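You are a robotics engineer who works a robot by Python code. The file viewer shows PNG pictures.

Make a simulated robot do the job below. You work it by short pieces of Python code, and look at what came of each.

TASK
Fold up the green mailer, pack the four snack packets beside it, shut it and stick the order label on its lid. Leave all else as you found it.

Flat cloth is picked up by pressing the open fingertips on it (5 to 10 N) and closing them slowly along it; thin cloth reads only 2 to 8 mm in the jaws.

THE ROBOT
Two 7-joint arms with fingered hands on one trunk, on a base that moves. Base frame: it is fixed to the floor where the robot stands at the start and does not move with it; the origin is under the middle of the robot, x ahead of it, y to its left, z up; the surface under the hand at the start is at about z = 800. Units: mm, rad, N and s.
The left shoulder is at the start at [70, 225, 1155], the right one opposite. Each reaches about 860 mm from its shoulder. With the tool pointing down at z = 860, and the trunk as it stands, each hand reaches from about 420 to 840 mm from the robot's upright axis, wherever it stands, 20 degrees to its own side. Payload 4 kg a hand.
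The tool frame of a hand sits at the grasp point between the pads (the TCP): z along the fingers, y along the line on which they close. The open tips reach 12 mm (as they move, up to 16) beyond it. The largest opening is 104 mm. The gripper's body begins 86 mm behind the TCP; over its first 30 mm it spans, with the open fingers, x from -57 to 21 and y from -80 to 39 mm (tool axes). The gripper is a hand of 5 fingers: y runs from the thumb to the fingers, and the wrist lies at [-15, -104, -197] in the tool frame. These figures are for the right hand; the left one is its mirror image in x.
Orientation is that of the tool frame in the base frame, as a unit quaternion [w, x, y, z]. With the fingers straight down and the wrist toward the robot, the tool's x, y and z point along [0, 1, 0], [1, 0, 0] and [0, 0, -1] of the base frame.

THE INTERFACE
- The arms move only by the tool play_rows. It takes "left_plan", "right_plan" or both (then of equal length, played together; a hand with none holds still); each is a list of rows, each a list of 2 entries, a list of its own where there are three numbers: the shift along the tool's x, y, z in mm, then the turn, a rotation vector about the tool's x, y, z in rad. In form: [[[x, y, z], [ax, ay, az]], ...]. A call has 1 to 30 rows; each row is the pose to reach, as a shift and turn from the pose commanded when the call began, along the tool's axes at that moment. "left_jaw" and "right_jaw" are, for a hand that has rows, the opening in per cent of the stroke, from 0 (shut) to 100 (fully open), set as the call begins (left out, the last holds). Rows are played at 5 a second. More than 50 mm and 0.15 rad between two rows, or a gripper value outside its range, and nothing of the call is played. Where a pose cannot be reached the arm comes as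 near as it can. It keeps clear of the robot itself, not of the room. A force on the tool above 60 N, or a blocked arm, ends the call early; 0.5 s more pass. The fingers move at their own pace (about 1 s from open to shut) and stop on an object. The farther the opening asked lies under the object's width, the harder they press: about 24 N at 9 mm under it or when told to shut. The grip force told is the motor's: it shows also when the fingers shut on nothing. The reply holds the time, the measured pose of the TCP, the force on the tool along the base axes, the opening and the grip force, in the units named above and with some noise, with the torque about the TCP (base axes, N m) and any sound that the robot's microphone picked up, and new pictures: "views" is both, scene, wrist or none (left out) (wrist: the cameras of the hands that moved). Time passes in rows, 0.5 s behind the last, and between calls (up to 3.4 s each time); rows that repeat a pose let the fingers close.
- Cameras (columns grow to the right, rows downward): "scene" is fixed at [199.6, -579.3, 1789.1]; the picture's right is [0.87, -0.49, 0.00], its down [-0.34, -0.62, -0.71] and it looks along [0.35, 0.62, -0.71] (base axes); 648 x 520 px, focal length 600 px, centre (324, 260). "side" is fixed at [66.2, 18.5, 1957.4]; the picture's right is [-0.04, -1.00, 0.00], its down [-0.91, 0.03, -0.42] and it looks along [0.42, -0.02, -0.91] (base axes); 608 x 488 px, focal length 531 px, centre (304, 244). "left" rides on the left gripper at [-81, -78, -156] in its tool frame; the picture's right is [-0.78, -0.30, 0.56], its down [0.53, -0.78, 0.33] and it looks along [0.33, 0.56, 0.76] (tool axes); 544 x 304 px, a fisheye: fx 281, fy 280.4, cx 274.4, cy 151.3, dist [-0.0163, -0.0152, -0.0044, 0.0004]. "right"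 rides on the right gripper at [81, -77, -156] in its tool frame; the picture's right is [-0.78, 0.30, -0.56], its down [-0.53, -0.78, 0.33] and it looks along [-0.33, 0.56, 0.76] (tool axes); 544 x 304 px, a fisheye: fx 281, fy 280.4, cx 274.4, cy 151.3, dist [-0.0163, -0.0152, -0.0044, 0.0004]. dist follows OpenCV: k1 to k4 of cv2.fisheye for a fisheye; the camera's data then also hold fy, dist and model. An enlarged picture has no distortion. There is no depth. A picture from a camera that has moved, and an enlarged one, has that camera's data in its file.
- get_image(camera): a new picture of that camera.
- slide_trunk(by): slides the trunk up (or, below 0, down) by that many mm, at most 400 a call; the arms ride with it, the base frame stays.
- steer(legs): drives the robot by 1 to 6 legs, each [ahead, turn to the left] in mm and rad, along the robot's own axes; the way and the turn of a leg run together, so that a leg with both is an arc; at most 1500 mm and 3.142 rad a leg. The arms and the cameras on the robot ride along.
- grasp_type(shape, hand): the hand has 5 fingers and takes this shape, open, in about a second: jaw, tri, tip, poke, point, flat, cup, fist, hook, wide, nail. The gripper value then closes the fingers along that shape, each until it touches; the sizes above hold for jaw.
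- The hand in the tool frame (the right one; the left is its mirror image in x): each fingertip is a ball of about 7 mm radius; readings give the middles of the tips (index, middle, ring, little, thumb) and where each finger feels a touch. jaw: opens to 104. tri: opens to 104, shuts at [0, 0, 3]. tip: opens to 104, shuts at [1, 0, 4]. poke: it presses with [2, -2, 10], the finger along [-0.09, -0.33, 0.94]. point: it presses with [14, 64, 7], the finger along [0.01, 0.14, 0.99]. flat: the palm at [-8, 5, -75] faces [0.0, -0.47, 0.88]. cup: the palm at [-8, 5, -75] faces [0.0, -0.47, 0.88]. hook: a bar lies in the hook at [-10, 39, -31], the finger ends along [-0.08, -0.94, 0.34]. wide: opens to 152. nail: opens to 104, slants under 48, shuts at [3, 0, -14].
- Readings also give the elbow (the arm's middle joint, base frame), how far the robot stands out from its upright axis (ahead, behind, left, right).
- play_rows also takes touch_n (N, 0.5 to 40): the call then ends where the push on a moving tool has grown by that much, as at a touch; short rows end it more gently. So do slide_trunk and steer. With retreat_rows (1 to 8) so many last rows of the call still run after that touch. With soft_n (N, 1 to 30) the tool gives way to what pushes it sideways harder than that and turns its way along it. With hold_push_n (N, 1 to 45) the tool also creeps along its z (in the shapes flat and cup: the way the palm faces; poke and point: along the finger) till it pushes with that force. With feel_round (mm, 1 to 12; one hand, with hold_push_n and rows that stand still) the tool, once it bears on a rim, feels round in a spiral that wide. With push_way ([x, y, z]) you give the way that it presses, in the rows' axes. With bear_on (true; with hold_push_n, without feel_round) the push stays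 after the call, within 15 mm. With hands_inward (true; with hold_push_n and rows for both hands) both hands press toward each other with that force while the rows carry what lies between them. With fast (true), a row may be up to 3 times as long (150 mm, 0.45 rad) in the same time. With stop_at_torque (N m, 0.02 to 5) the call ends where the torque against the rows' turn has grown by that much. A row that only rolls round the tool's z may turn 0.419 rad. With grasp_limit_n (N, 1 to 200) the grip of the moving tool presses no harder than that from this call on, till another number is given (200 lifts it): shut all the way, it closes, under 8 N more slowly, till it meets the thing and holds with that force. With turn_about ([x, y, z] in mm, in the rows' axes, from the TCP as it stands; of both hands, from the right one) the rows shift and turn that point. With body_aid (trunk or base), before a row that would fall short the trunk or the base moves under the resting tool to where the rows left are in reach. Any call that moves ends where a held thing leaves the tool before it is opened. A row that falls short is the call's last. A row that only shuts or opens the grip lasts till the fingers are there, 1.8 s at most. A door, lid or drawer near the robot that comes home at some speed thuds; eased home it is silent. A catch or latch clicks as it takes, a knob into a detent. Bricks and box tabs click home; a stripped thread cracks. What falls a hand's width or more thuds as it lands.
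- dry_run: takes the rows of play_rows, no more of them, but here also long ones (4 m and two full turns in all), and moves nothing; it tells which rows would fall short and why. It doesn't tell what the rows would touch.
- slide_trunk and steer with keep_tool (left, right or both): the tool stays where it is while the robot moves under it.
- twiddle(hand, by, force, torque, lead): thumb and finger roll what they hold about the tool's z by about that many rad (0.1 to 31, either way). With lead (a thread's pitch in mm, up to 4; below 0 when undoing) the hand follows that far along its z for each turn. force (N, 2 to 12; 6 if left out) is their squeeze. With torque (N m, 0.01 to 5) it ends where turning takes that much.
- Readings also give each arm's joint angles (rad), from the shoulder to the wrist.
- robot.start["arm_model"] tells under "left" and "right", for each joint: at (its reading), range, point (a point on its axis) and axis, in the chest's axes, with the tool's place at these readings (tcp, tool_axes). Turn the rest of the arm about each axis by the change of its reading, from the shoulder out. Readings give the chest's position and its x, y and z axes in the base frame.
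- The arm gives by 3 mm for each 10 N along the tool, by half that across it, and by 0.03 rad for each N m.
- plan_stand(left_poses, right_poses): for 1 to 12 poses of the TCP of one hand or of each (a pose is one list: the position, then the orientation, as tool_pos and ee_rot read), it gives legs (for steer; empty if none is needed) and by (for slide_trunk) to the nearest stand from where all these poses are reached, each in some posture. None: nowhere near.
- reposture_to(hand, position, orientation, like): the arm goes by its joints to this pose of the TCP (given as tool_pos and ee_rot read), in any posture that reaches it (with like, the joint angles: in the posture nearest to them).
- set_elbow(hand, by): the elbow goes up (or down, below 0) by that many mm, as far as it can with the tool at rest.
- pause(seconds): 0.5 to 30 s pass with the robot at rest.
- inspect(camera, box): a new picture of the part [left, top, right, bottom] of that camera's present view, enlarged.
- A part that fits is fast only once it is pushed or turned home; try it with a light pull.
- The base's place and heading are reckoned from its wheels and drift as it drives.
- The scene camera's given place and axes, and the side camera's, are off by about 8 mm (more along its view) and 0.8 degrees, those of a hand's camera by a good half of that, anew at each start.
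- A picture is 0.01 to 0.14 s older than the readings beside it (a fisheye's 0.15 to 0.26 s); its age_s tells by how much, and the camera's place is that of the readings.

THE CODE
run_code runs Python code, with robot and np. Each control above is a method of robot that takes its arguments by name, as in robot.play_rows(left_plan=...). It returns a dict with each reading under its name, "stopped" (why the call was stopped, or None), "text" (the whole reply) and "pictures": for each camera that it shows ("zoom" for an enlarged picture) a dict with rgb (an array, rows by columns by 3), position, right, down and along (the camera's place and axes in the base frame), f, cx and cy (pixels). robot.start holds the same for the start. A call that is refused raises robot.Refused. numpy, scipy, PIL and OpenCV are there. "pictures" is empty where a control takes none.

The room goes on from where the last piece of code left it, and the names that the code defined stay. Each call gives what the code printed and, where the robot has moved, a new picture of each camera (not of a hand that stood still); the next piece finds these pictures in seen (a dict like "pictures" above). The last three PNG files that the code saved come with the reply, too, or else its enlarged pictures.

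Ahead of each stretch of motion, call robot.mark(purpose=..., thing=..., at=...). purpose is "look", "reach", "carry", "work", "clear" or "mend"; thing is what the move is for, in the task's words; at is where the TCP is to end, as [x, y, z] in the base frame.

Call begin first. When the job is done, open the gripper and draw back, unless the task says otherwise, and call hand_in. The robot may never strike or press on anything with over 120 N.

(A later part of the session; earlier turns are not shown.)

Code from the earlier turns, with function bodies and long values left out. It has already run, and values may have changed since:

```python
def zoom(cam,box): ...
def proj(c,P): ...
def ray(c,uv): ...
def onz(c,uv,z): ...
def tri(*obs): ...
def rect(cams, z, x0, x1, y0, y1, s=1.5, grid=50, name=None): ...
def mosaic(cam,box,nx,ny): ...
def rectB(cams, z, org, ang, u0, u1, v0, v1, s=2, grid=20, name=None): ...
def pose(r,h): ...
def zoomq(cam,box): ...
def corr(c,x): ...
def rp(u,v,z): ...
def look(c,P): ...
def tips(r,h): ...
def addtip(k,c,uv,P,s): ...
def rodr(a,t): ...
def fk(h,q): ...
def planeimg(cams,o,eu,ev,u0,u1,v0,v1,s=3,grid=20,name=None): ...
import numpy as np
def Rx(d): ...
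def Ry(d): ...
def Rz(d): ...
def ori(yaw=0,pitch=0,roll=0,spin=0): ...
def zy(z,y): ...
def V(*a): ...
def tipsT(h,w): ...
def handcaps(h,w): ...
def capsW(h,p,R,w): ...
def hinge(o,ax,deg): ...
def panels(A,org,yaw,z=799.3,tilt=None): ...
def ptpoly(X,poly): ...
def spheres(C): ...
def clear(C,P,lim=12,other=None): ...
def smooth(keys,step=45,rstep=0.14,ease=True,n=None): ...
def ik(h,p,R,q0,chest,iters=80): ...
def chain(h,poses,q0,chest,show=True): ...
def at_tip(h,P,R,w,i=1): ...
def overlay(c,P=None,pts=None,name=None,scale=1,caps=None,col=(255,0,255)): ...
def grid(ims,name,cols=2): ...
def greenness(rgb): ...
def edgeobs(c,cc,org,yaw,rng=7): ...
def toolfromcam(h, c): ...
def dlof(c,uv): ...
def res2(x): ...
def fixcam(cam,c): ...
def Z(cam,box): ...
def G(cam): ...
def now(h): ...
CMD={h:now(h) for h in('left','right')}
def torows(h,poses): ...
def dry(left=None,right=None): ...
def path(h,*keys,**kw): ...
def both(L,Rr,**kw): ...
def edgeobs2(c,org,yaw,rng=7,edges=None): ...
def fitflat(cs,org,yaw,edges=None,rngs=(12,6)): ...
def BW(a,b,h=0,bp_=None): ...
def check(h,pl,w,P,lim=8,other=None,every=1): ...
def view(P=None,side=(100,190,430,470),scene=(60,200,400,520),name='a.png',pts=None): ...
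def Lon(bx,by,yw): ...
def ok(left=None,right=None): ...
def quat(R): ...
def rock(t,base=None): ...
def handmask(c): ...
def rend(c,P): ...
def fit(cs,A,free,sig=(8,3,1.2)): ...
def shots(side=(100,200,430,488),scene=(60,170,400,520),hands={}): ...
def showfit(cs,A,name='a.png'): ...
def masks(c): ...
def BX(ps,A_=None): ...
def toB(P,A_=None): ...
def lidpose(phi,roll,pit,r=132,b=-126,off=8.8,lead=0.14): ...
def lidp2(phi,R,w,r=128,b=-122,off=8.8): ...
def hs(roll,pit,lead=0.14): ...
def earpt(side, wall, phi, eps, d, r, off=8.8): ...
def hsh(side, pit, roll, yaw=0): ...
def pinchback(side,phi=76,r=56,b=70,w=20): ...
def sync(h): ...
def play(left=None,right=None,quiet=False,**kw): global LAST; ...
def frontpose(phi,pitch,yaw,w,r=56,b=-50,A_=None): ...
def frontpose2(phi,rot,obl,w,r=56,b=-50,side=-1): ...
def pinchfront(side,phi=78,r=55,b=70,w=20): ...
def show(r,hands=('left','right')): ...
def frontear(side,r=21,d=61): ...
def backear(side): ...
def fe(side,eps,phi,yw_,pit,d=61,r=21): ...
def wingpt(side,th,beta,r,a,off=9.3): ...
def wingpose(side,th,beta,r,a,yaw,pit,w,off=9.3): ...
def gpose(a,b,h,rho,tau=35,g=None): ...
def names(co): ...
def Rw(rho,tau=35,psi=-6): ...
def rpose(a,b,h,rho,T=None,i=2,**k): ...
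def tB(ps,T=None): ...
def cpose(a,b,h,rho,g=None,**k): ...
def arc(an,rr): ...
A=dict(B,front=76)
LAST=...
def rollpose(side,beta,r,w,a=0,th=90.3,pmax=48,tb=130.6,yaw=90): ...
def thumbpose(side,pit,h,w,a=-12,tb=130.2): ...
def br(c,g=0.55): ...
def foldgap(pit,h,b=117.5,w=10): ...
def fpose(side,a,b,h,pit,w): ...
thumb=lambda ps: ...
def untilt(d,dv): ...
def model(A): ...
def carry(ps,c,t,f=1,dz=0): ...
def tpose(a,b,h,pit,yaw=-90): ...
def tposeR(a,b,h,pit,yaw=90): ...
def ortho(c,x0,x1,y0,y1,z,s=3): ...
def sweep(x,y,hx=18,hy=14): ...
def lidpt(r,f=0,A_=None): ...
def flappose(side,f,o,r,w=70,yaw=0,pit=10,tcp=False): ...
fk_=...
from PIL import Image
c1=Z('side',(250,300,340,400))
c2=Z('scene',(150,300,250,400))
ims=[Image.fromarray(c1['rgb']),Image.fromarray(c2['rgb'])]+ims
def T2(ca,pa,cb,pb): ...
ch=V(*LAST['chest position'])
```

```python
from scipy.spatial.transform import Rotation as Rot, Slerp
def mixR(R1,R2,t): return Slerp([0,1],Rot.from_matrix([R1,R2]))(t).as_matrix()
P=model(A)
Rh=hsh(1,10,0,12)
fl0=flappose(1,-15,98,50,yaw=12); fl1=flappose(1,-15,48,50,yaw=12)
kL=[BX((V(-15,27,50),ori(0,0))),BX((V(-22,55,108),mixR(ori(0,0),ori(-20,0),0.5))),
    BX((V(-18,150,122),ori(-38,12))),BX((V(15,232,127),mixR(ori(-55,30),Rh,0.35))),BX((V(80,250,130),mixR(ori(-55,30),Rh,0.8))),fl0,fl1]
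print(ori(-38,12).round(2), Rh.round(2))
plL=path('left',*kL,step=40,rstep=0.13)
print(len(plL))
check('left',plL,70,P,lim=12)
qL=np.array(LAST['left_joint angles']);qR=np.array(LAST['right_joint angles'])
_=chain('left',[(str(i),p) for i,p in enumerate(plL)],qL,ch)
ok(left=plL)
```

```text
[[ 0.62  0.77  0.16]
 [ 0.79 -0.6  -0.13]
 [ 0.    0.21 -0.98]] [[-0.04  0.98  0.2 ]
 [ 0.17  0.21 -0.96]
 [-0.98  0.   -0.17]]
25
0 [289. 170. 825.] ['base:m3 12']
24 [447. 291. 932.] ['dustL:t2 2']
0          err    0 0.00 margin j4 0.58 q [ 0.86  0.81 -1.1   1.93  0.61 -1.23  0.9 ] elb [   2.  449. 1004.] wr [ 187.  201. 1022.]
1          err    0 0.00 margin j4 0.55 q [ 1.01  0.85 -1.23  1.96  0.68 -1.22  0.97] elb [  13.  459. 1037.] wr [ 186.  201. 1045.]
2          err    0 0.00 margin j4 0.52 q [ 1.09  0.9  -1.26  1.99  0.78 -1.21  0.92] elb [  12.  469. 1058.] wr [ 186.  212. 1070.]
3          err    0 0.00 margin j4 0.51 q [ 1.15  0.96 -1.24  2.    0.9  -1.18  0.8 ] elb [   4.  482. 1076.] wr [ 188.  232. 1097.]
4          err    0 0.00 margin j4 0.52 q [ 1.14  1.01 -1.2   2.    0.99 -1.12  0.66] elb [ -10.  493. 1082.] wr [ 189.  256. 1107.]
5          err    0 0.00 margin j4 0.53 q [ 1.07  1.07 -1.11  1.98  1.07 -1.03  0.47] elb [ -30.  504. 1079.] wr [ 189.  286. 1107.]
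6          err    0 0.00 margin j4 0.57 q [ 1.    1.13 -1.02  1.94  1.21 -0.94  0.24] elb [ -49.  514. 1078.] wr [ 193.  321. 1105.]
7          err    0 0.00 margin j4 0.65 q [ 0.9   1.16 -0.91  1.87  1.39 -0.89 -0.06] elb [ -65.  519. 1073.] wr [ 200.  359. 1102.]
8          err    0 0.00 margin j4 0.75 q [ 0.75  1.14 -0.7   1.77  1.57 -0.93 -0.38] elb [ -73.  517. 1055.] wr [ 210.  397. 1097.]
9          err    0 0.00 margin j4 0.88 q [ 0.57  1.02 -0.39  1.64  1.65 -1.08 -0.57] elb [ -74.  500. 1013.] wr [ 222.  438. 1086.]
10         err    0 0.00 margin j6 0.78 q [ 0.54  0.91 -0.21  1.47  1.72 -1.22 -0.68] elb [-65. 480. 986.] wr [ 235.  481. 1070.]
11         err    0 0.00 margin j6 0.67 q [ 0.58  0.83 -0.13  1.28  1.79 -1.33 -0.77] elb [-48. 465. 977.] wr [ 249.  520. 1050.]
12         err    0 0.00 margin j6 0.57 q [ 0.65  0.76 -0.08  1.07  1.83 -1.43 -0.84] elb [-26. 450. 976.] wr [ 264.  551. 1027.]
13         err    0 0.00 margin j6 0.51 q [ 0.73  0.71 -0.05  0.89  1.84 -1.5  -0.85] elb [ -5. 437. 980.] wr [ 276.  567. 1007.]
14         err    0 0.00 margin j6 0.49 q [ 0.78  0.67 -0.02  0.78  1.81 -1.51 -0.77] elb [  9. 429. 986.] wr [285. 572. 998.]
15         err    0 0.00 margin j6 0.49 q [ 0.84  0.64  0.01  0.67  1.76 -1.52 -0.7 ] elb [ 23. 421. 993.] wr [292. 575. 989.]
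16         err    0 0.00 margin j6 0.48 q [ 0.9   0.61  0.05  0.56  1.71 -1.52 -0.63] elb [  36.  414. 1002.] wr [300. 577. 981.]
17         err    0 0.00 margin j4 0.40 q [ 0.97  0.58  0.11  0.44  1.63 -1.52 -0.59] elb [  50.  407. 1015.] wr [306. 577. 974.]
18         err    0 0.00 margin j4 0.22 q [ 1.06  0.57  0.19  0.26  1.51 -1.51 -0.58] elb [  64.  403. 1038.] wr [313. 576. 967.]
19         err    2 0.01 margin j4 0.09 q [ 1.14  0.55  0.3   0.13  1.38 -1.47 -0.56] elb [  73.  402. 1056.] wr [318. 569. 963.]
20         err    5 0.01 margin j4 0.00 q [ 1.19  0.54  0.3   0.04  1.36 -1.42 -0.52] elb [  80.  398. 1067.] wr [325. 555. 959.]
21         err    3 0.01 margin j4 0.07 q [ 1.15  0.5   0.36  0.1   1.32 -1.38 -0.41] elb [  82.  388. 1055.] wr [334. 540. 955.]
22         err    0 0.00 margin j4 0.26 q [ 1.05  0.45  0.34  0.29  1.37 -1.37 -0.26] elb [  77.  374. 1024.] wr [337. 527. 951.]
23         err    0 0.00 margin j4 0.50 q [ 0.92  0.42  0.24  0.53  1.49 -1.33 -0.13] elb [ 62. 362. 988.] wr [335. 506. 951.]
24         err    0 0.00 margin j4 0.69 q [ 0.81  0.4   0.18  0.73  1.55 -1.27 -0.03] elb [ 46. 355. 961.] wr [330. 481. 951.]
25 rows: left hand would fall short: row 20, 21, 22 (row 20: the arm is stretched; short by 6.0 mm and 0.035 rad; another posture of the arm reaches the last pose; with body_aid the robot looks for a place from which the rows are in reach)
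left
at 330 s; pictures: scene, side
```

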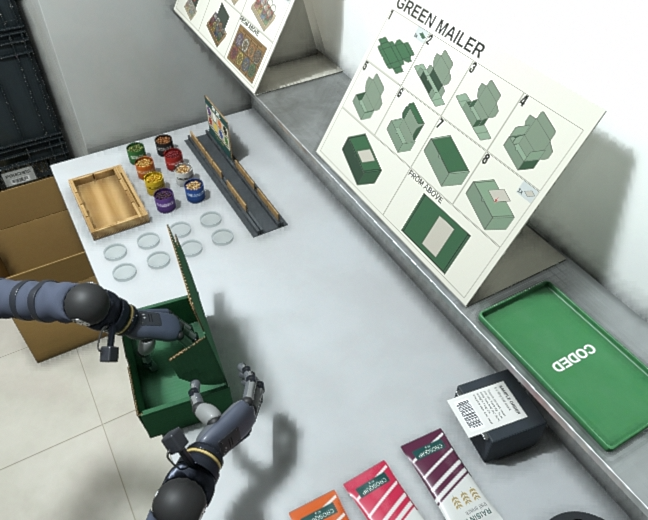

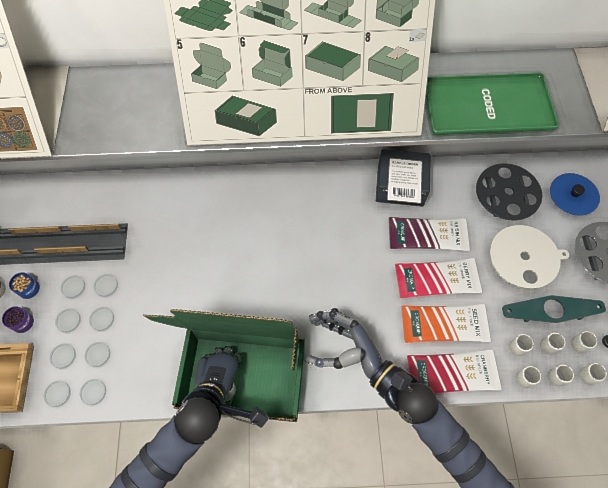

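```python
Rh=hsh(1,10,0,28)
fl0=flappose(1,4,92,50,yaw=28); fl05=flappose(1,-16,80,50,yaw=22); fl1=flappose(1,-16,50,50,yaw=14)
kL=[BX((V(-15,27,50),ori(0,0))),BX((V(-22,55,108),mixR(ori(0,0),ori(-20,0),0.5))),
    BX((V(-18,145,122),ori(-33,14))),BX((V(15,208,127),mixR(ori(-50,30),Rh,0.4))),BX((V(62,218,130),mixR(ori(-50,30),Rh,0.85))),fl0,fl05,fl1]
plL=path('left',*kL,step=40,rstep=0.125)
print(len(plL))
check('left',plL,70,P,lim=14)
_=chain('left',[(str(i),p) for i,p in enumerate(plL)][::2],qL,ch)
ok(left=plL)
R0_=CMD['right']; Rr=Rz(-A['yaw'])@R0_[1]
print(toB(R0_[0]))
kR=[BX((V(55,-178,142),mixR(Rr,ori(40,35),0.15))),BX((V(0,-190,138),mixR(Rr,ori(40,35),0.7))),BX((V(-62,-150,125),ori(26,14))),BX((V(-74,-70,112),ori(8,3))),BX((V(-30,-28,103),ori(0,0))),BX((V(-11,-25,55),ori(0,0))),BX((V(-11,-25,16),ori(0,0)))]
plR=path('right',*kR,step=40,rstep=0.125)
print(len(plR))
check('right',plR,54,P,lim=14)
_=chain('right',[(str(i),p) for i,p in enumerate(plR)][::2],qR,ch)
ok(right=plR)
```

```text
26
0 [289. 170. 826.] ['base:m3 12']
24 [450. 314. 932.] ['dustL:t3 9']
25 [448. 295. 932.] ['dustL:t2 3']
0          err    0 0.00 margin j4 0.58 q [ 0.86  0.81 -1.1   1.93  0.61 -1.23  0.9 ] elb [   2.  450. 1005.] wr [ 187.  201. 1023.]
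2          err    0 0.00 margin j4 0.52 q [ 1.08  0.89 -1.24  1.99  0.78 -1.21  0.91] elb [  11.  469. 1056.] wr [ 186.  212. 1071.]
4          err    0 0.00 margin j4 0.51 q [ 1.13  1.01 -1.19  2.    0.98 -1.12  0.66] elb [ -11.  493. 1081.] wr [ 188.  257. 1107.]
6          err    0 0.00 margin j4 0.56 q [ 0.99  1.15 -1.03  1.95  1.19 -0.9   0.27] elb [ -56.  517. 1080.] wr [ 188.  326. 1102.]
8          err    0 0.00 margin j4 0.71 q [ 0.75  1.19 -0.76  1.8   1.58 -0.8  -0.34] elb [ -84.  525. 1066.] wr [ 199.  399. 1089.]
10         err    0 0.00 margin j6 0.92 q [ 0.42  0.91 -0.14  1.59  1.65 -1.09 -0.54] elb [-85. 481. 975.] wr [ 213.  466. 1061.]
12         err    0 0.00 margin j6 0.75 q [ 0.45  0.71  0.08  1.34  1.72 -1.26 -0.62] elb [-61. 440. 939.] wr [ 229.  516. 1021.]
14         err    0 0.00 margin j6 0.72 q [ 0.48  0.61  0.19  1.21  1.72 -1.29 -0.53] elb [-45. 414. 925.] wr [237. 530. 988.]
16         err    0 0.00 margin j6 0.77 q [ 0.48  0.54  0.25  1.2   1.66 -1.24 -0.31] elb [-41. 398. 915.] wr [236. 526. 973.]
18         err    0 0.00 margin j6 0.83 q [ 0.48  0.49  0.29  1.19  1.6  -1.18 -0.1 ] elb [-37. 385. 908.] wr [238. 518. 962.]
20         err    0 0.00 margin j2 0.85 q [ 0.51  0.45  0.3   1.15  1.54 -1.11  0.07] elb [-26. 373. 907.] wr [250. 508. 953.]
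22         err    0 0.00 margin j2 0.82 q [ 0.61  0.42  0.29  1.01  1.49 -1.09  0.14] elb [  1. 363. 921.] wr [277. 502. 949.]
24         err    0 0.00 margin j4 0.78 q [ 0.75  0.41  0.22  0.81  1.52 -1.2   0.03] elb [ 34. 358. 948.] wr [315. 490. 951.]
26 rows: in reach
[  62.8  -138.35  142.38]
23
14 [214.  24. 923.] ['dustR:m1 13']
15 [214.  54. 919.] ['dustR:r1 12']
22 [283. 119. 818.] ['base:m3 4', 'table:m3 6']
0          err    0 0.00 margin j4 0.73 q [ 0.46  0.5  -0.62  1.78  0.92 -0.44  1.18] elb [ -41. -376.  898.] wr [ 204. -198.  969.]
2          err    0 0.00 margin j4 0.67 q [ 0.45  0.58 -0.6   1.84  0.92 -0.47  1.09] elb [ -48. -398.  908.] wr [ 195. -219.  981.]
4          err    0 0.00 margin j4 0.60 q [ 0.45  0.6  -0.6   1.91  0.82 -0.54  1.03] elb [ -52. -403.  910.] wr [ 182. -217.  994.]
6          err    0 0.00 margin j4 0.52 q [ 0.44  0.62 -0.61  1.99  0.68 -0.61  0.98] elb [ -54. -409.  913.] wr [ 165. -210. 1008.]
8          err    0 0.00 margin j4 0.42 q [ 0.45  0.65 -0.65  2.1   0.53 -0.7   0.92] elb [ -55. -416.  918.] wr [ 141. -199. 1022.]
10         err    0 0.00 margin j4 0.29 q [ 0.54  0.66 -0.76  2.22  0.37 -0.96  0.93] elb [ -37. -418.  930.] wr [ 111. -171. 1048.]
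12         err    0 0.00 margin j4 0.23 q [ 0.92  0.59 -1.18  2.28  0.31 -1.38  1.17] elb [  44. -397.  989.] wr [  80. -102. 1081.]
14         err    0 0.00 margin j4 0.38 q [ 1.44  0.37 -1.64  2.14  0.57 -1.54  1.59] elb [ 125. -328. 1111.] wr [  82.  -21. 1098.]
16         err    0 0.00 margin j6 0.45 q [ 1.61  0.09 -1.76  1.88  0.86 -1.56  1.85] elb [ 143. -238. 1163.] wr [  98.   64. 1105.]
18         err    0 0.00 margin j2 0.35 q [ 1.56 -0.05 -1.72  1.54  0.92 -1.55  1.78] elb [ 141. -189. 1148.] wr [ 154.  118. 1103.]
20         err    0 0.00 margin j2 0.34 q [ 1.38 -0.06 -1.65  1.42  0.75 -1.54  1.68] elb [ 135. -186. 1092.] wr [ 177.  120. 1060.]
22         err    0 0.00 margin j2 0.33 q [ 1.21 -0.07 -1.58  1.36  0.57 -1.54  1.62] elb [ 120. -184. 1039.] wr [ 178.  120. 1015.]
23 rows: in reach
at 330 s; pictures: scene, side
```

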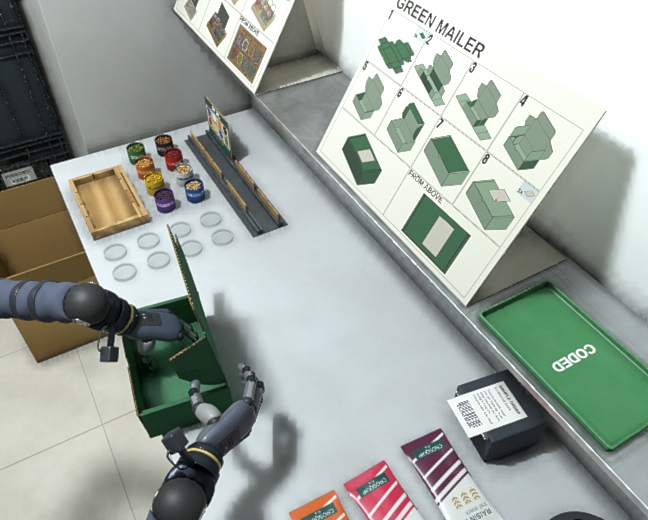

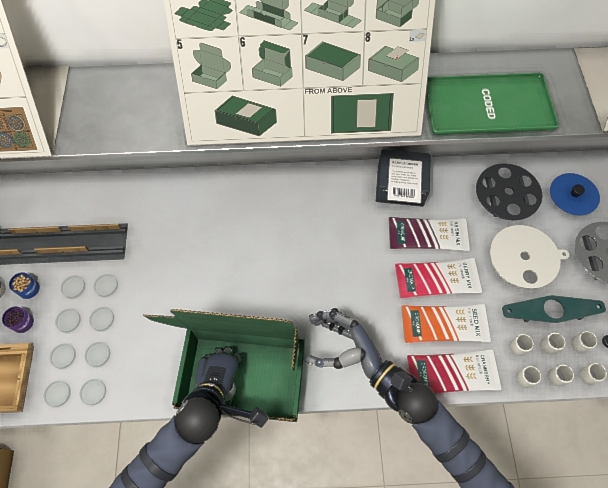

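```python
w_=54
fl0=flappose(1,4,92,50,w=w_,yaw=28); fl05=flappose(1,-17,80,50,w=w_,yaw=22); fl1=flappose(1,-18,50,50,w=w_,yaw=12)
kL=[BX((V(-15,27,50),ori(0,0))),BX((V(-22,55,108),mixR(ori(0,0),ori(-20,0),0.5))),
    BX((V(-18,145,122),ori(-33,14))),BX((V(12,208,127),mixR(ori(-50,30),Rh,0.4))),BX((V(58,218,130),mixR(ori(-50,30),Rh,0.85))),fl0,fl05,fl1]
plL=path('left',*kL,step=40,rstep=0.125)
check('left',plL,w_,P,lim=14)
plR2=plR+[BX((V(-11,-25,h_),ori(0,0))) for h_ in (10,5.5,2)]
n=max(len(plL),len(plR2)); plL2=plL+[plL[-1]]*(n-len(plL)); plR2=plR2+[plR2[-1]]*(n-len(plR2))
mind=[]
for (pl_,Rl),(pr_,Rr_) in zip(plL2,plR2):
    o=clear(capsW('right',pr_,Rr_,54),{},30,capsW('left',pl_,Rl,54))
    mind.append(o)
print(n,[m for m in mind if m])
good=ok(left=plL2,right=plR2) and not [m for m in mind if m]
if good:
    robot.mark(purpose='reach',thing='left dust flap and base of the green mailer',at=plL2[-1][0].tolist())
    r=play(left=plL2,right=plR2,right_jaw=52)
    cs=shots(side=(100,250,400,450),scene=(80,190,340,480))
```

```text
0 [289. 170. 826.] ['base:m3 12']
23 [444. 322. 932.] ['dustL:t3 14']
24 [444. 308. 932.] ['dustL:t3 9']
25 [442. 293. 932.] ['dustL:t2 3']
26 [['table:m3 29'], ['table:m3 6'], ['table:m3 0'], ['table:m3 -4'], ['table:i3 -7']]
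26 rows: in reach
at 330 s; pictures: scene, side
```

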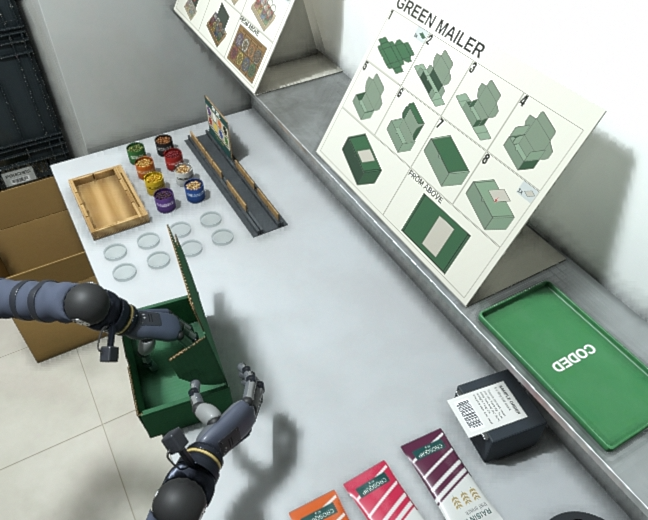

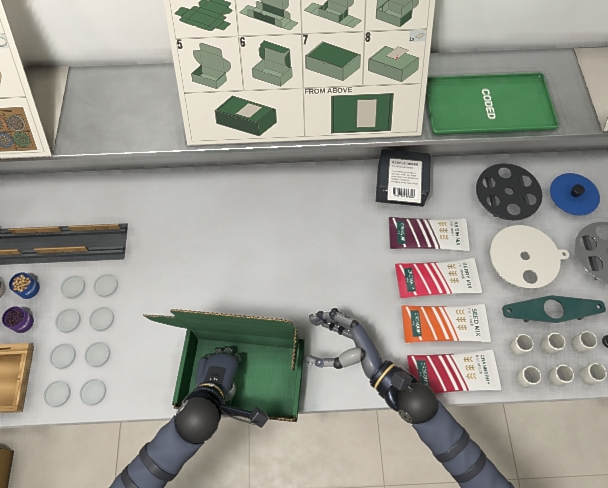

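```python
robot.mark(purpose='reach',thing='left dust flap and base of the green mailer',at=plL2[-1][0].tolist())
r=play(left=plL2,right=plR2,right_jaw=52)
cs=shots(side=(100,250,400,450),scene=(80,190,340,480))
```

```text
left cmd-plan [0. 0. 0.] act-cmd [-1.07 -0.34 -0.02]
right cmd-plan [0. 0. 0.] act-cmd [2.83 2.82 9.8 ]
t 336.5 stopped None
left [440.8 292.2 932.3] F [ 0.3 -0.3  0.3] M [0.02, 0.02, -0.02] w 54.2 g 0.2 q [ 0.81  0.59 -0.34  0.75  2.08 -1.08 -0.07]
right [285.9 122.2 813.5] F [ 2.5 -2.2 21.6] M [0.05, 0.25, -0.02] w 53.4 g 0.1 q [ 1.13 -0.08 -1.49  1.34  0.46 -1.56  1.55]
right_touch: [-, [-9.4, 32.2, 12.8], -, -, [2.7, -39.6, 10.5]]
at 336 s; pictures: scene, right, left, side, 1084_zoom.png, 1085_zoom.png
```

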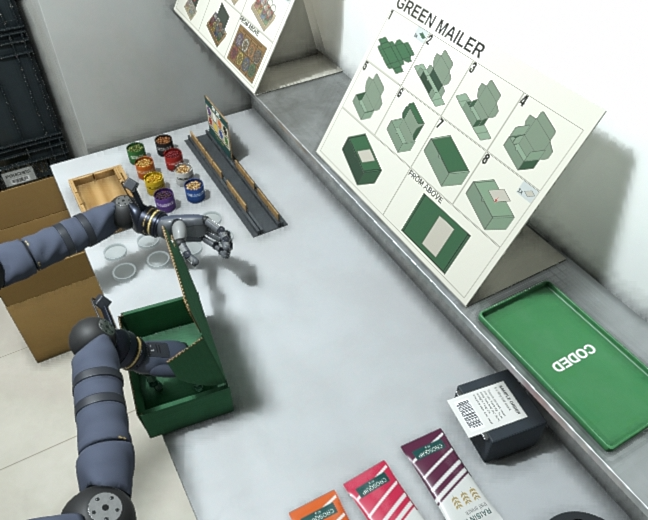

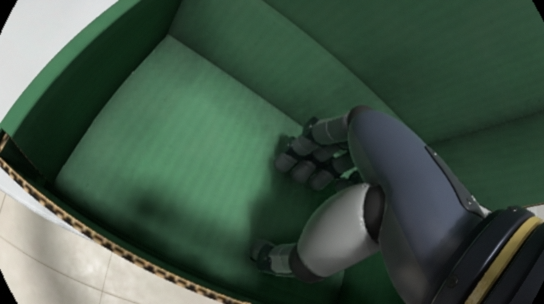

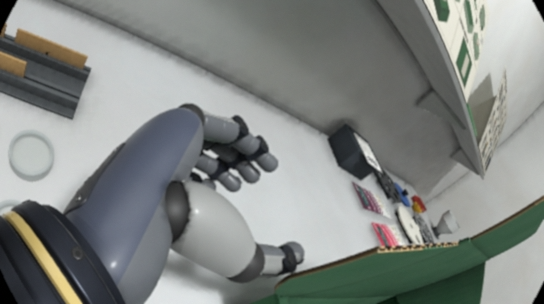

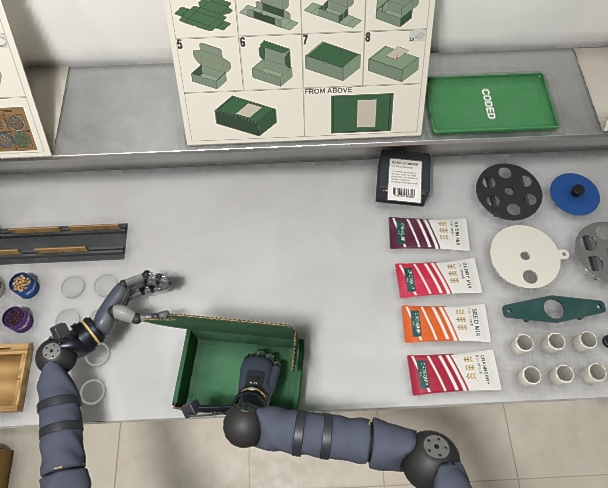

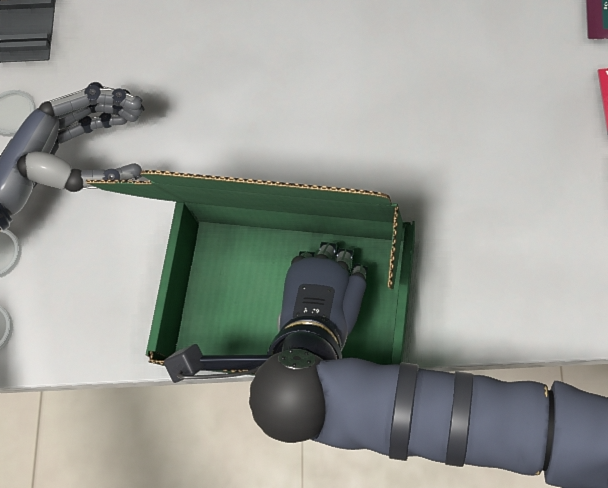

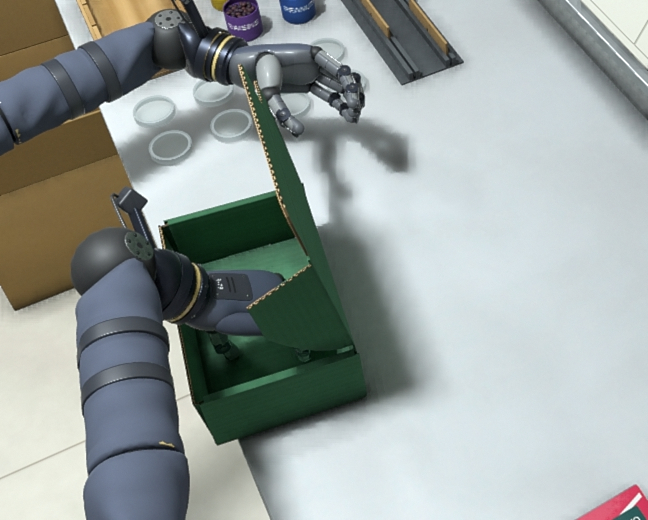

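```python
ks=[flappose(1,12,48,50,w=w_,yaw=12),flappose(1,36,43,55,w=w_,yaw=8),flappose(1,50,26,62,w=w_,yaw=3),flappose(1,52,2,66,w=w_),flappose(1,45,-24,66,w=w_),flappose(1,33,-41,66,w=w_)]
pl=path('left',*ks,step=15,rstep=0.1)
for p,R in pl: print(np.round(toB(p+R@tipsT('left',w_)[4]),0), np.round(toB(p+R@tipsT('left',w_)[1]),0), clear(capsW('left',p,R,54),{},25,capsW('right',*pose(LAST,'right'),54)))
if ok(left=pl):
    robot.mark(purpose='work',thing='left dust flap of the green mailer',at=pl[-1][0].tolist())
    r=play(left=pl)
    cs=shots(side=(100,250,400,450),scene=(80,190,340,480))
```

```text
[ 79. 160. 128.] [146. 175. 117.] []
[ 70. 159. 126.] [136. 174. 115.] []
[ 58. 158. 125.] [125. 173. 114.] []
[ 44. 156. 126.] [111. 168. 115.] []
[ 30. 151. 127.] [ 98. 160. 116.] []
[ 20. 138. 131.] [ 88. 143. 120.] []
[ 16. 123. 134.] [ 84. 126. 123.] []
[ 17. 108. 135.] [ 85. 109. 124.] []
[ 20.  95. 136.] [ 89.  95. 125.] []
[ 24.  84. 136.] [ 92.  84. 125.] []
[ 29.  76. 137.] [ 97.  76. 126.] []
[ 35.  69. 138.] [103.  69. 127.] []
12 rows: in reach
left cmd-plan [0. 0. 0.] act-cmd [-1.68  0.23  1.36]
t 339.4 stopped None
left [374.8 203.3 941.5] F [-1.2  1.5 -0.2] M [0.01, 0.01, -0.03] w 54.7 g 0.1 q [ 0.65  0.62 -0.38  1.14  2.07 -1.06  0.07]
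right [285.1 123.1 815.5] F [-2.1 -1.1 21.6] M [-0.05, 0.2, 0.12] w 54.5 g 0.1 q [ 1.13 -0.08 -1.49  1.35  0.46 -1.55  1.55]
left_touch: [-, -, -, -, [-2.0, -29.1, 6.0]] | right_touch: [[9.9, 35.6, 12.7], [-10.6, 33.0, 12.8], -, -, [3.1, -40.2, 10.8]]
at 339 s; pictures: scene, left, side, 1089_zoom.png, 1090_zoom.png
```

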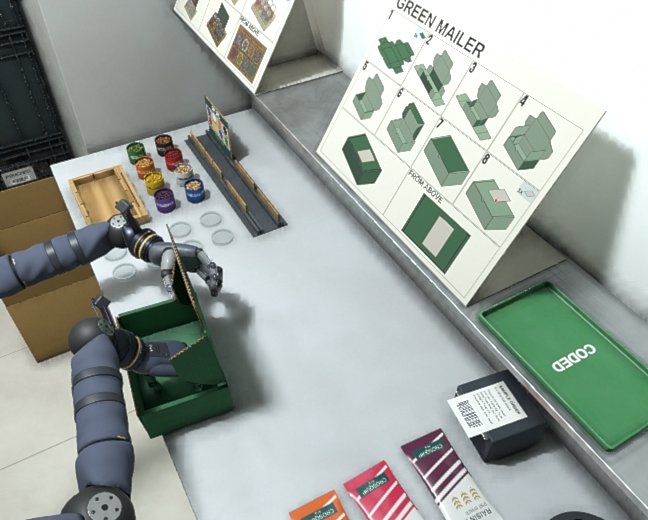

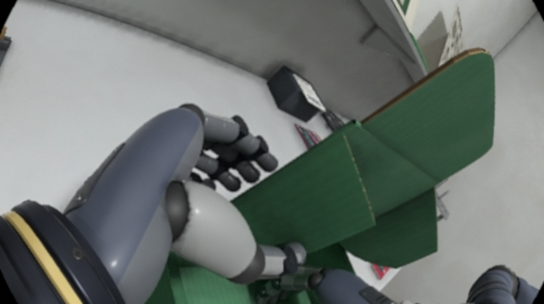

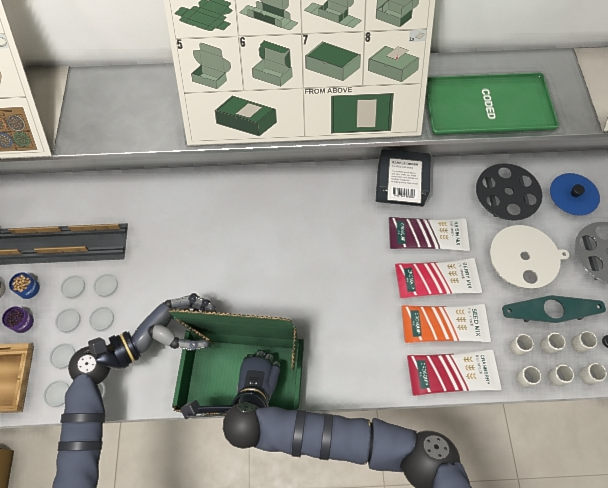

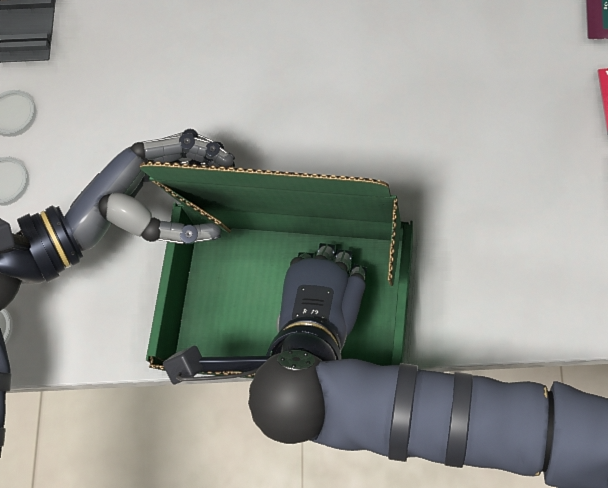

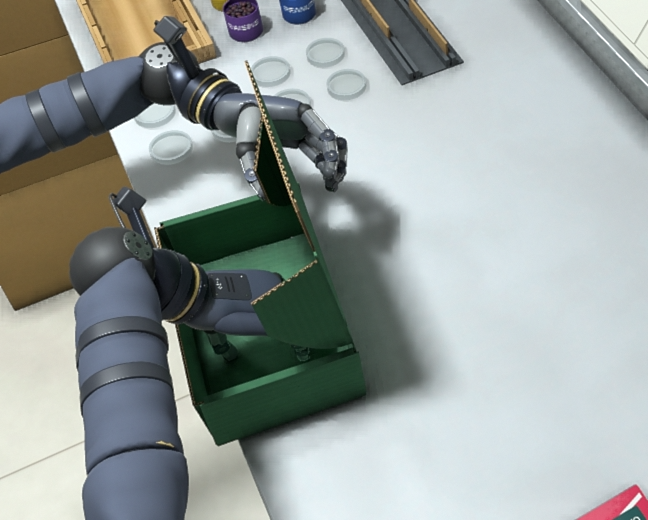

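```python
k=flappose(1,-9,-47,66,tcp=True)
print(toB(CMD['left'][0]),toB(k[0]))
pl=path('left',k,n=3)
robot.mark(purpose='work',thing='left dust flap of the green mailer',at=k[0].tolist())
r=play(left=pl,left_jaw=0,grasp_limit_n=10)
print(toB(tips(r,'left')).round(0))
```

```text
[ 69.18  71.44 138.44] [ 76.43  65.95 145.1 ]
left cmd-plan [0. 0. 0.] act-cmd [-0.34 -0.48  1.5 ]
t 340.5 stopped None
left [382.5 196.1 948.3] F [-1.1  1.4 -0.6] M [0.01, 0.02, -0.02] w 40.6 g 0.1 q [ 0.67  0.61 -0.39  1.13  2.06 -1.06  0.08]
right [285.  122.8 815.4] F [-1.  -1.8 20.7] M [-0.03, 0.0, 0.18] w 54.5 g 0.0 q [ 1.13 -0.07 -1.49  1.35  0.46 -1.55  1.55]
left_touch: [-, -, -, -, [0.1, -30.1, 4.9]] | right_touch: [[10.0, 36.3, 12.3], [-10.2, 33.5, 12.1], -, -, [2.7, -38.6, 11.1]]
[[ 97.  61. 152.]
 [ 97.  64. 136.]
 [ 98.  70. 120.]
 [103.  85. 107.]
 [ 39.  63. 145.]]
at 341 s; pictures: scene, left, side
```

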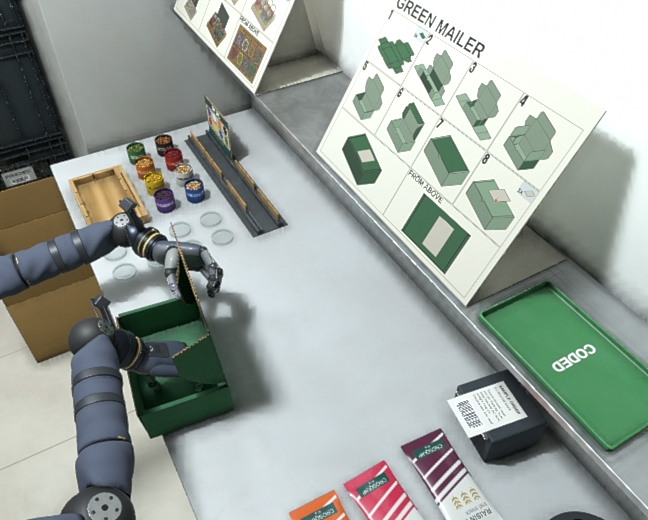

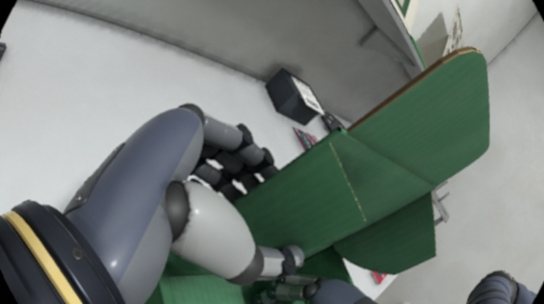

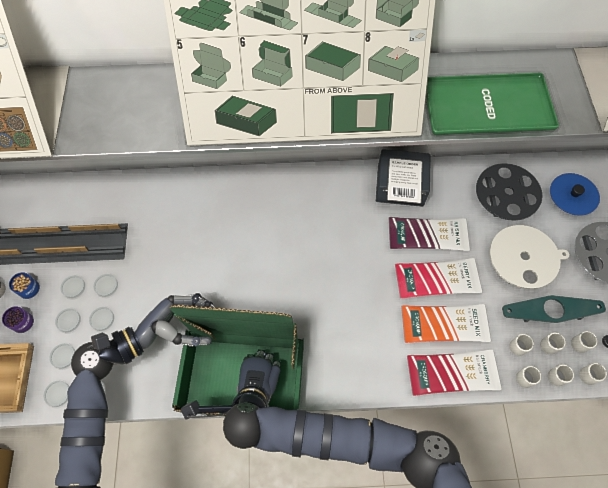

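```python
cs=shots(side=(120,280,300,420),scene=(120,200,260,340))
d=robot.dry_run(left_plan=[[[0,0,0],[0,0,0]]]); print(d['text'][:1500])
```

```text
every row is in reach
left fingertips at the last pose, as now bent (base frame): [[381.0, 193.0, 952.0], [384.0, 196.0, 936.0], [385.0, 201.0, 920.0], [387.0, 215.0, 907.0], [362.0, 198.0, 947.0]]
at 342 s; pictures: scene, left, side, 1094_zoom.png, 1095_zoom.png
```

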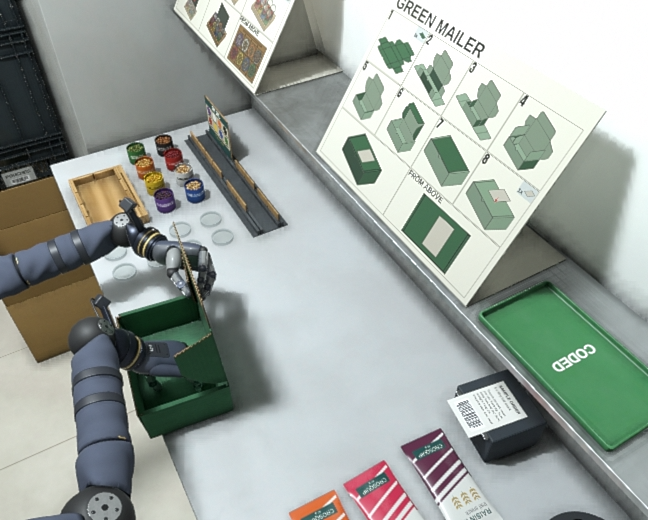

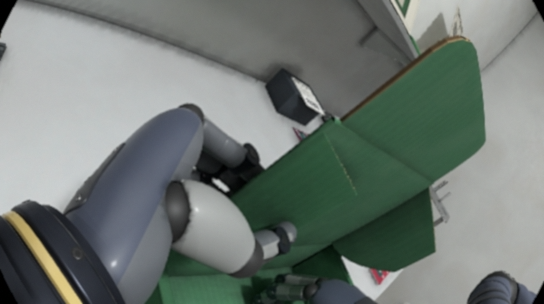

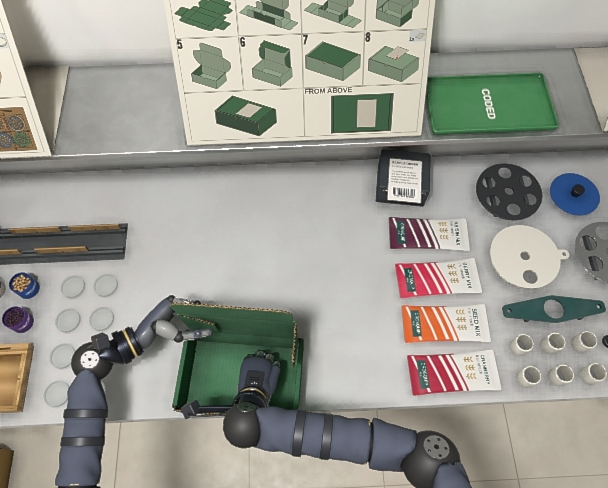

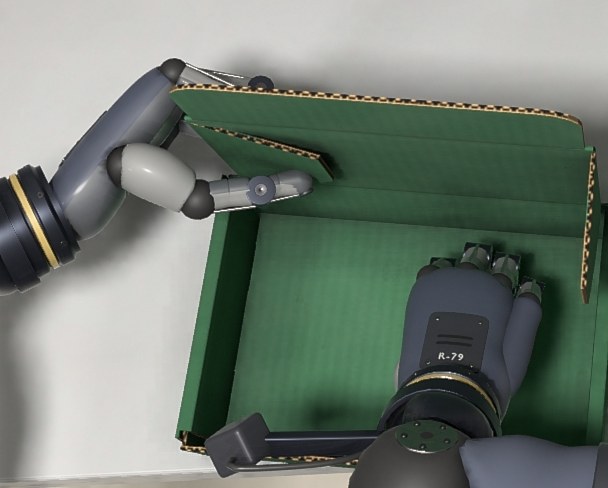

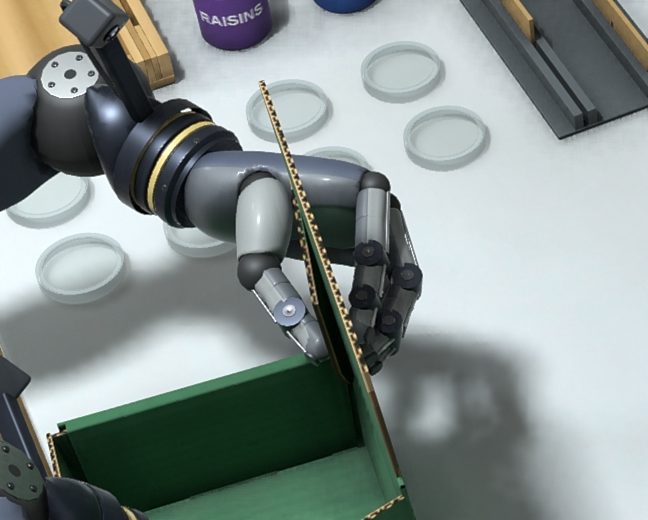

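```python
k1=[flappose(1,32,-41,66,w=60),flappose(1,42,-22,66,w=60),flappose(1,47,2,66,w=60),flappose(1,48,34,68,w=60)]
pl=path('left',*k1,step=15,rstep=0.1)
pl=[CMD['left']]*2+pl
for p,R in pl: print(np.round(toB(p+R@tipsT('left',60)[4]),0), np.round(toB(p+R@tipsT('left',60)[1]),0))
if ok(left=pl):
    robot.mark(purpose='clear',thing='left dust flap of the green mailer',at=pl[-1][0].tolist())
    r=play(left=pl,left_jaw=58,grasp_limit_n=200)
    cs=shots(side=(120,270,340,440),scene=(90,200,290,450))
```

```text
[ 39.  64. 145.] [113.  64. 134.]
[ 39.  64. 145.] [113.  64. 134.]
[ 36.  69. 138.] [110.  69. 127.]
[ 30.  78. 137.] [105.  79. 126.]
[ 25.  92. 136.] [ 99.  93. 125.]
[ 22. 109. 136.] [ 96. 109. 125.]
[ 20. 124. 136.] [ 94. 124. 125.]
[ 20. 135. 137.] [ 94. 136. 126.]
[ 20. 144. 138.] [ 94. 144. 127.]
9 rows: in reach
left cmd-plan [0. 0. 0.] act-cmd [-0.8  -0.09  0.44]
t 349.9 stopped None
left [374.6 278.9 940.2] F [ 0.3  0.1 -0.6] M [-0.01, 0.01, -0.01] w 61.5 g 0.0 q [ 0.71  0.68 -0.34  0.93  2.15 -1.24 -0.04]
right [284.8 123.  815.5] F [-1.3 -1.2 21.2] M [-0.08, 0.11, -0.02] w 54.5 g 0.1 q [ 1.13 -0.08 -1.49  1.35  0.46 -1.56  1.55]
right_touch: [-, [-9.2, 32.4, 11.7], -, -, [4.5, -38.7, 10.6]]
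at 350 s; pictures: scene, left, side, 1100_zoom.png, 1101_zoom.png
```

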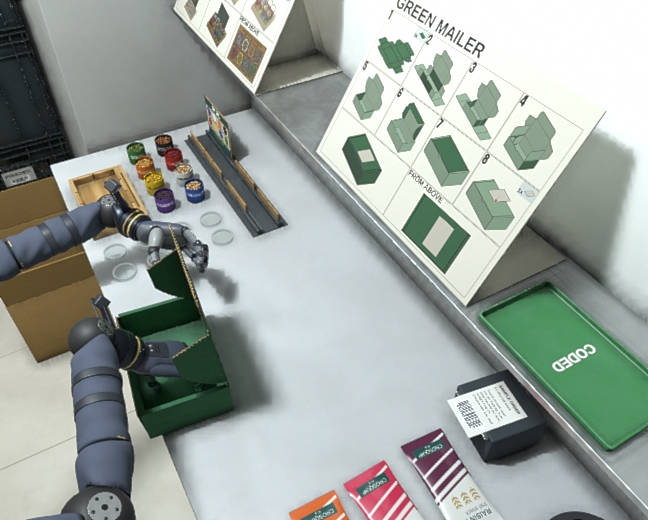

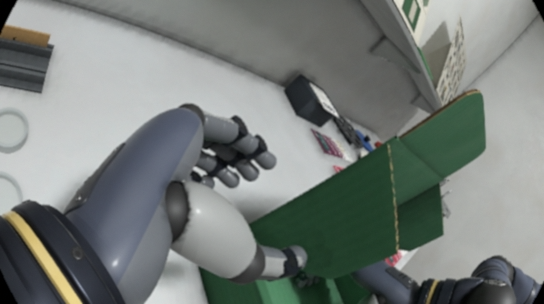

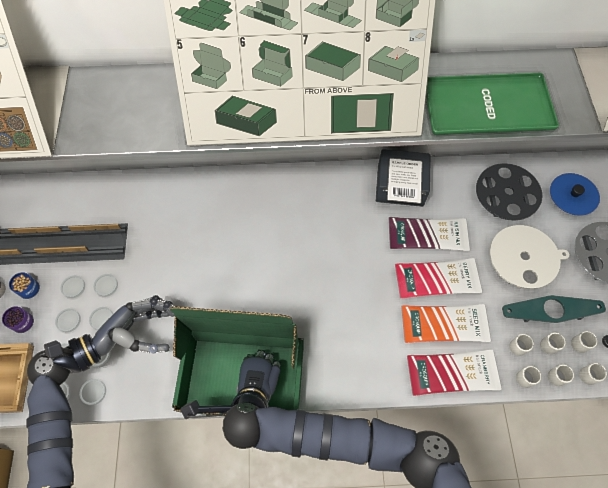

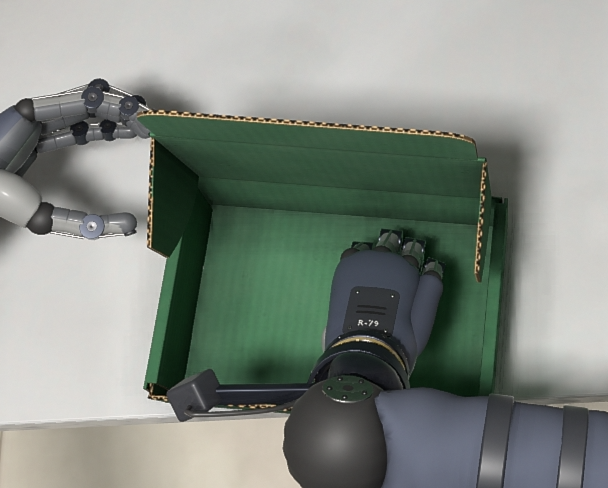

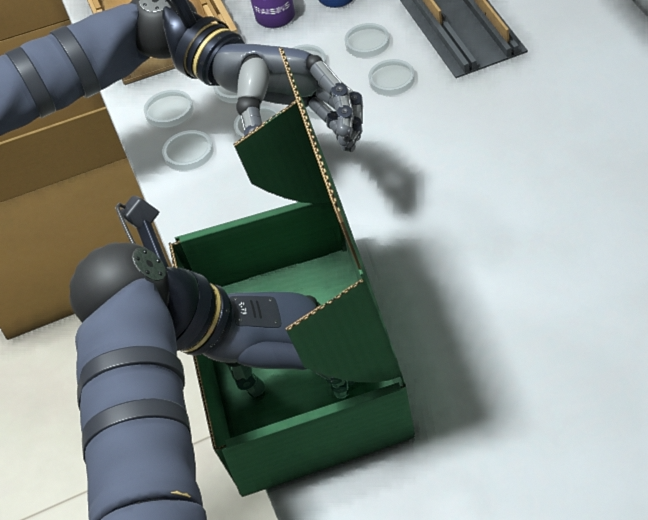

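```python
c1,c2=cs
pts={}
for nm,pa,pb in [('Lc',(153,139),(297,103)),('Lo',(150,247),(236,143)),('Llo',(165,256),(252,183)),('Rc',(484,162),(362,281)),('Ro',(478,278),(287,329))]:
    x,e=tri((c1,pa),(c2,pb)); pts[nm]=x; print(nm,x.round(1),toB(x).round(1),e)
u=pts['Lc']-pts['Rc']; print('lid yaw',np.degrees(np.arctan2(-u[0],u[1])),np.linalg.norm(u))
u/=np.linalg.norm(u)
for s,a_,b_ in[(1,'Lc','Lo'),(-1,'Rc','Ro')]:
    v=pts[b_]-pts[a_]; print(a_,'outward mm',s*v@u,np.linalg.norm(v))
A.update(dustL=90,dustR=90)
A2=fit(cs,A,['x','y','yaw','lid'],sig=(3,1.2))
grid([overlay(c,model(A2)) for c in cs],'ov.png')
```

```text
Lc [ 366.9  245.7 1018.7] [ 53.5 112.2 217. ] [1.81 1.81]
Lo [304.8 250.1 992.2] [ -8.6 107.5 190.5] [1.1 1.1]
Llo [310.2 252.5 935.6] [ -3.6 110.6 133.9] [0.47 0.47]
Rc [ 342.6   28.7 1021.9] [  61.1 -106.1  220.2] [0.88 0.88]
Ro [276.8  35.8 991.9] [  -5.  -108.6  190.2] [1.95 1.95]
lid yaw -6.4116249072857645 218.4330677451302
Lc outward mm -2.18845129135881 67.73567046547365
Rc outward mm -0.18652630085815292 72.6572139731669
{'x': 294.0, 'y': 141.9, 'yaw': -6.7, 'lid': 7.8} cost 103
at 350 s; pictures: ov.png
```

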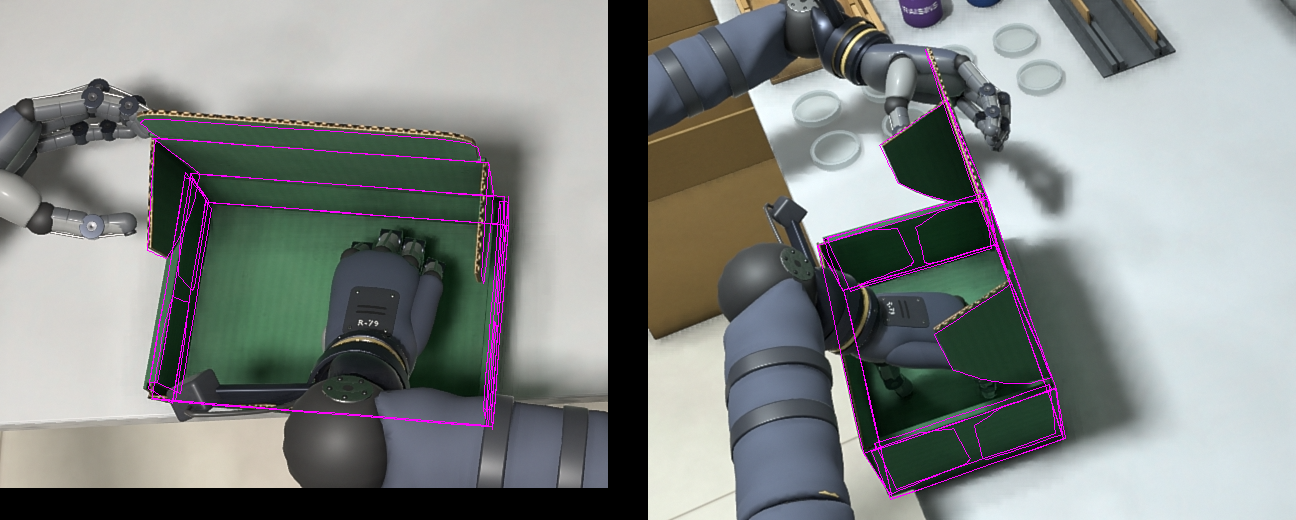

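```python
A.update(A2); P=model(A)
print(toB(CMD['right'][0]))
kR=[BX((V(-14,-18,40),ori(0,0))),BX((V(-28,-8,92),ori(0,0))),BX((V(-62,4,102),ori(0,0))),BX((V(-80,10,84),ori(0,0))),BX((V(-82,10,54),ori(0,0)))]
pl=path('right',*kR,step=30,rstep=0.12)
check('right',pl,54,P,lim=10)
for p,R in pl: print(toB(p).round(0),end=' ')
if ok(right=pl):
    robot.mark(purpose='reach',thing='front wall of the green mailer',at=pl[-1][0].tolist())
    r=play(right=pl)
    cs=shots(side=(120,270,340,440),scene=(90,200,290,450))
```

```text
[ -8.25 -23.65   2.  ]
0 [281. 122. 822.] ['base:m3 8']
[-11. -21.  20.] [-15. -17.  45.] [-22. -12.  80.] [-42.  -2.  99.] [-73.   8.  96.] [-81.  10.  74.] [-82.  10.  54.] 7 rows: in reach
right cmd-plan [0. 0. 0.] act-cmd [ 0.08  1.56 -0.7 ]
t 352.3 stopped None
left [376.6 279.7 937.9] F [ 0.   0.1 -0.1] M [-0.01, 0.01, 0.04] w 61.5 g 0.1 q [ 0.71  0.68 -0.34  0.93  2.15 -1.24 -0.04]
right [213.8 162.9 855. ] F [ 0.3 -0.1 -0.8] M [0.0, 0.02, 0.02] w 54.9 g 0.1 q [ 1.29 -0.17 -1.62  1.49  0.66 -1.69  1.76]
at 352 s; pictures: scene, right, side, 1105_zoom.png, 1106_zoom.png
```

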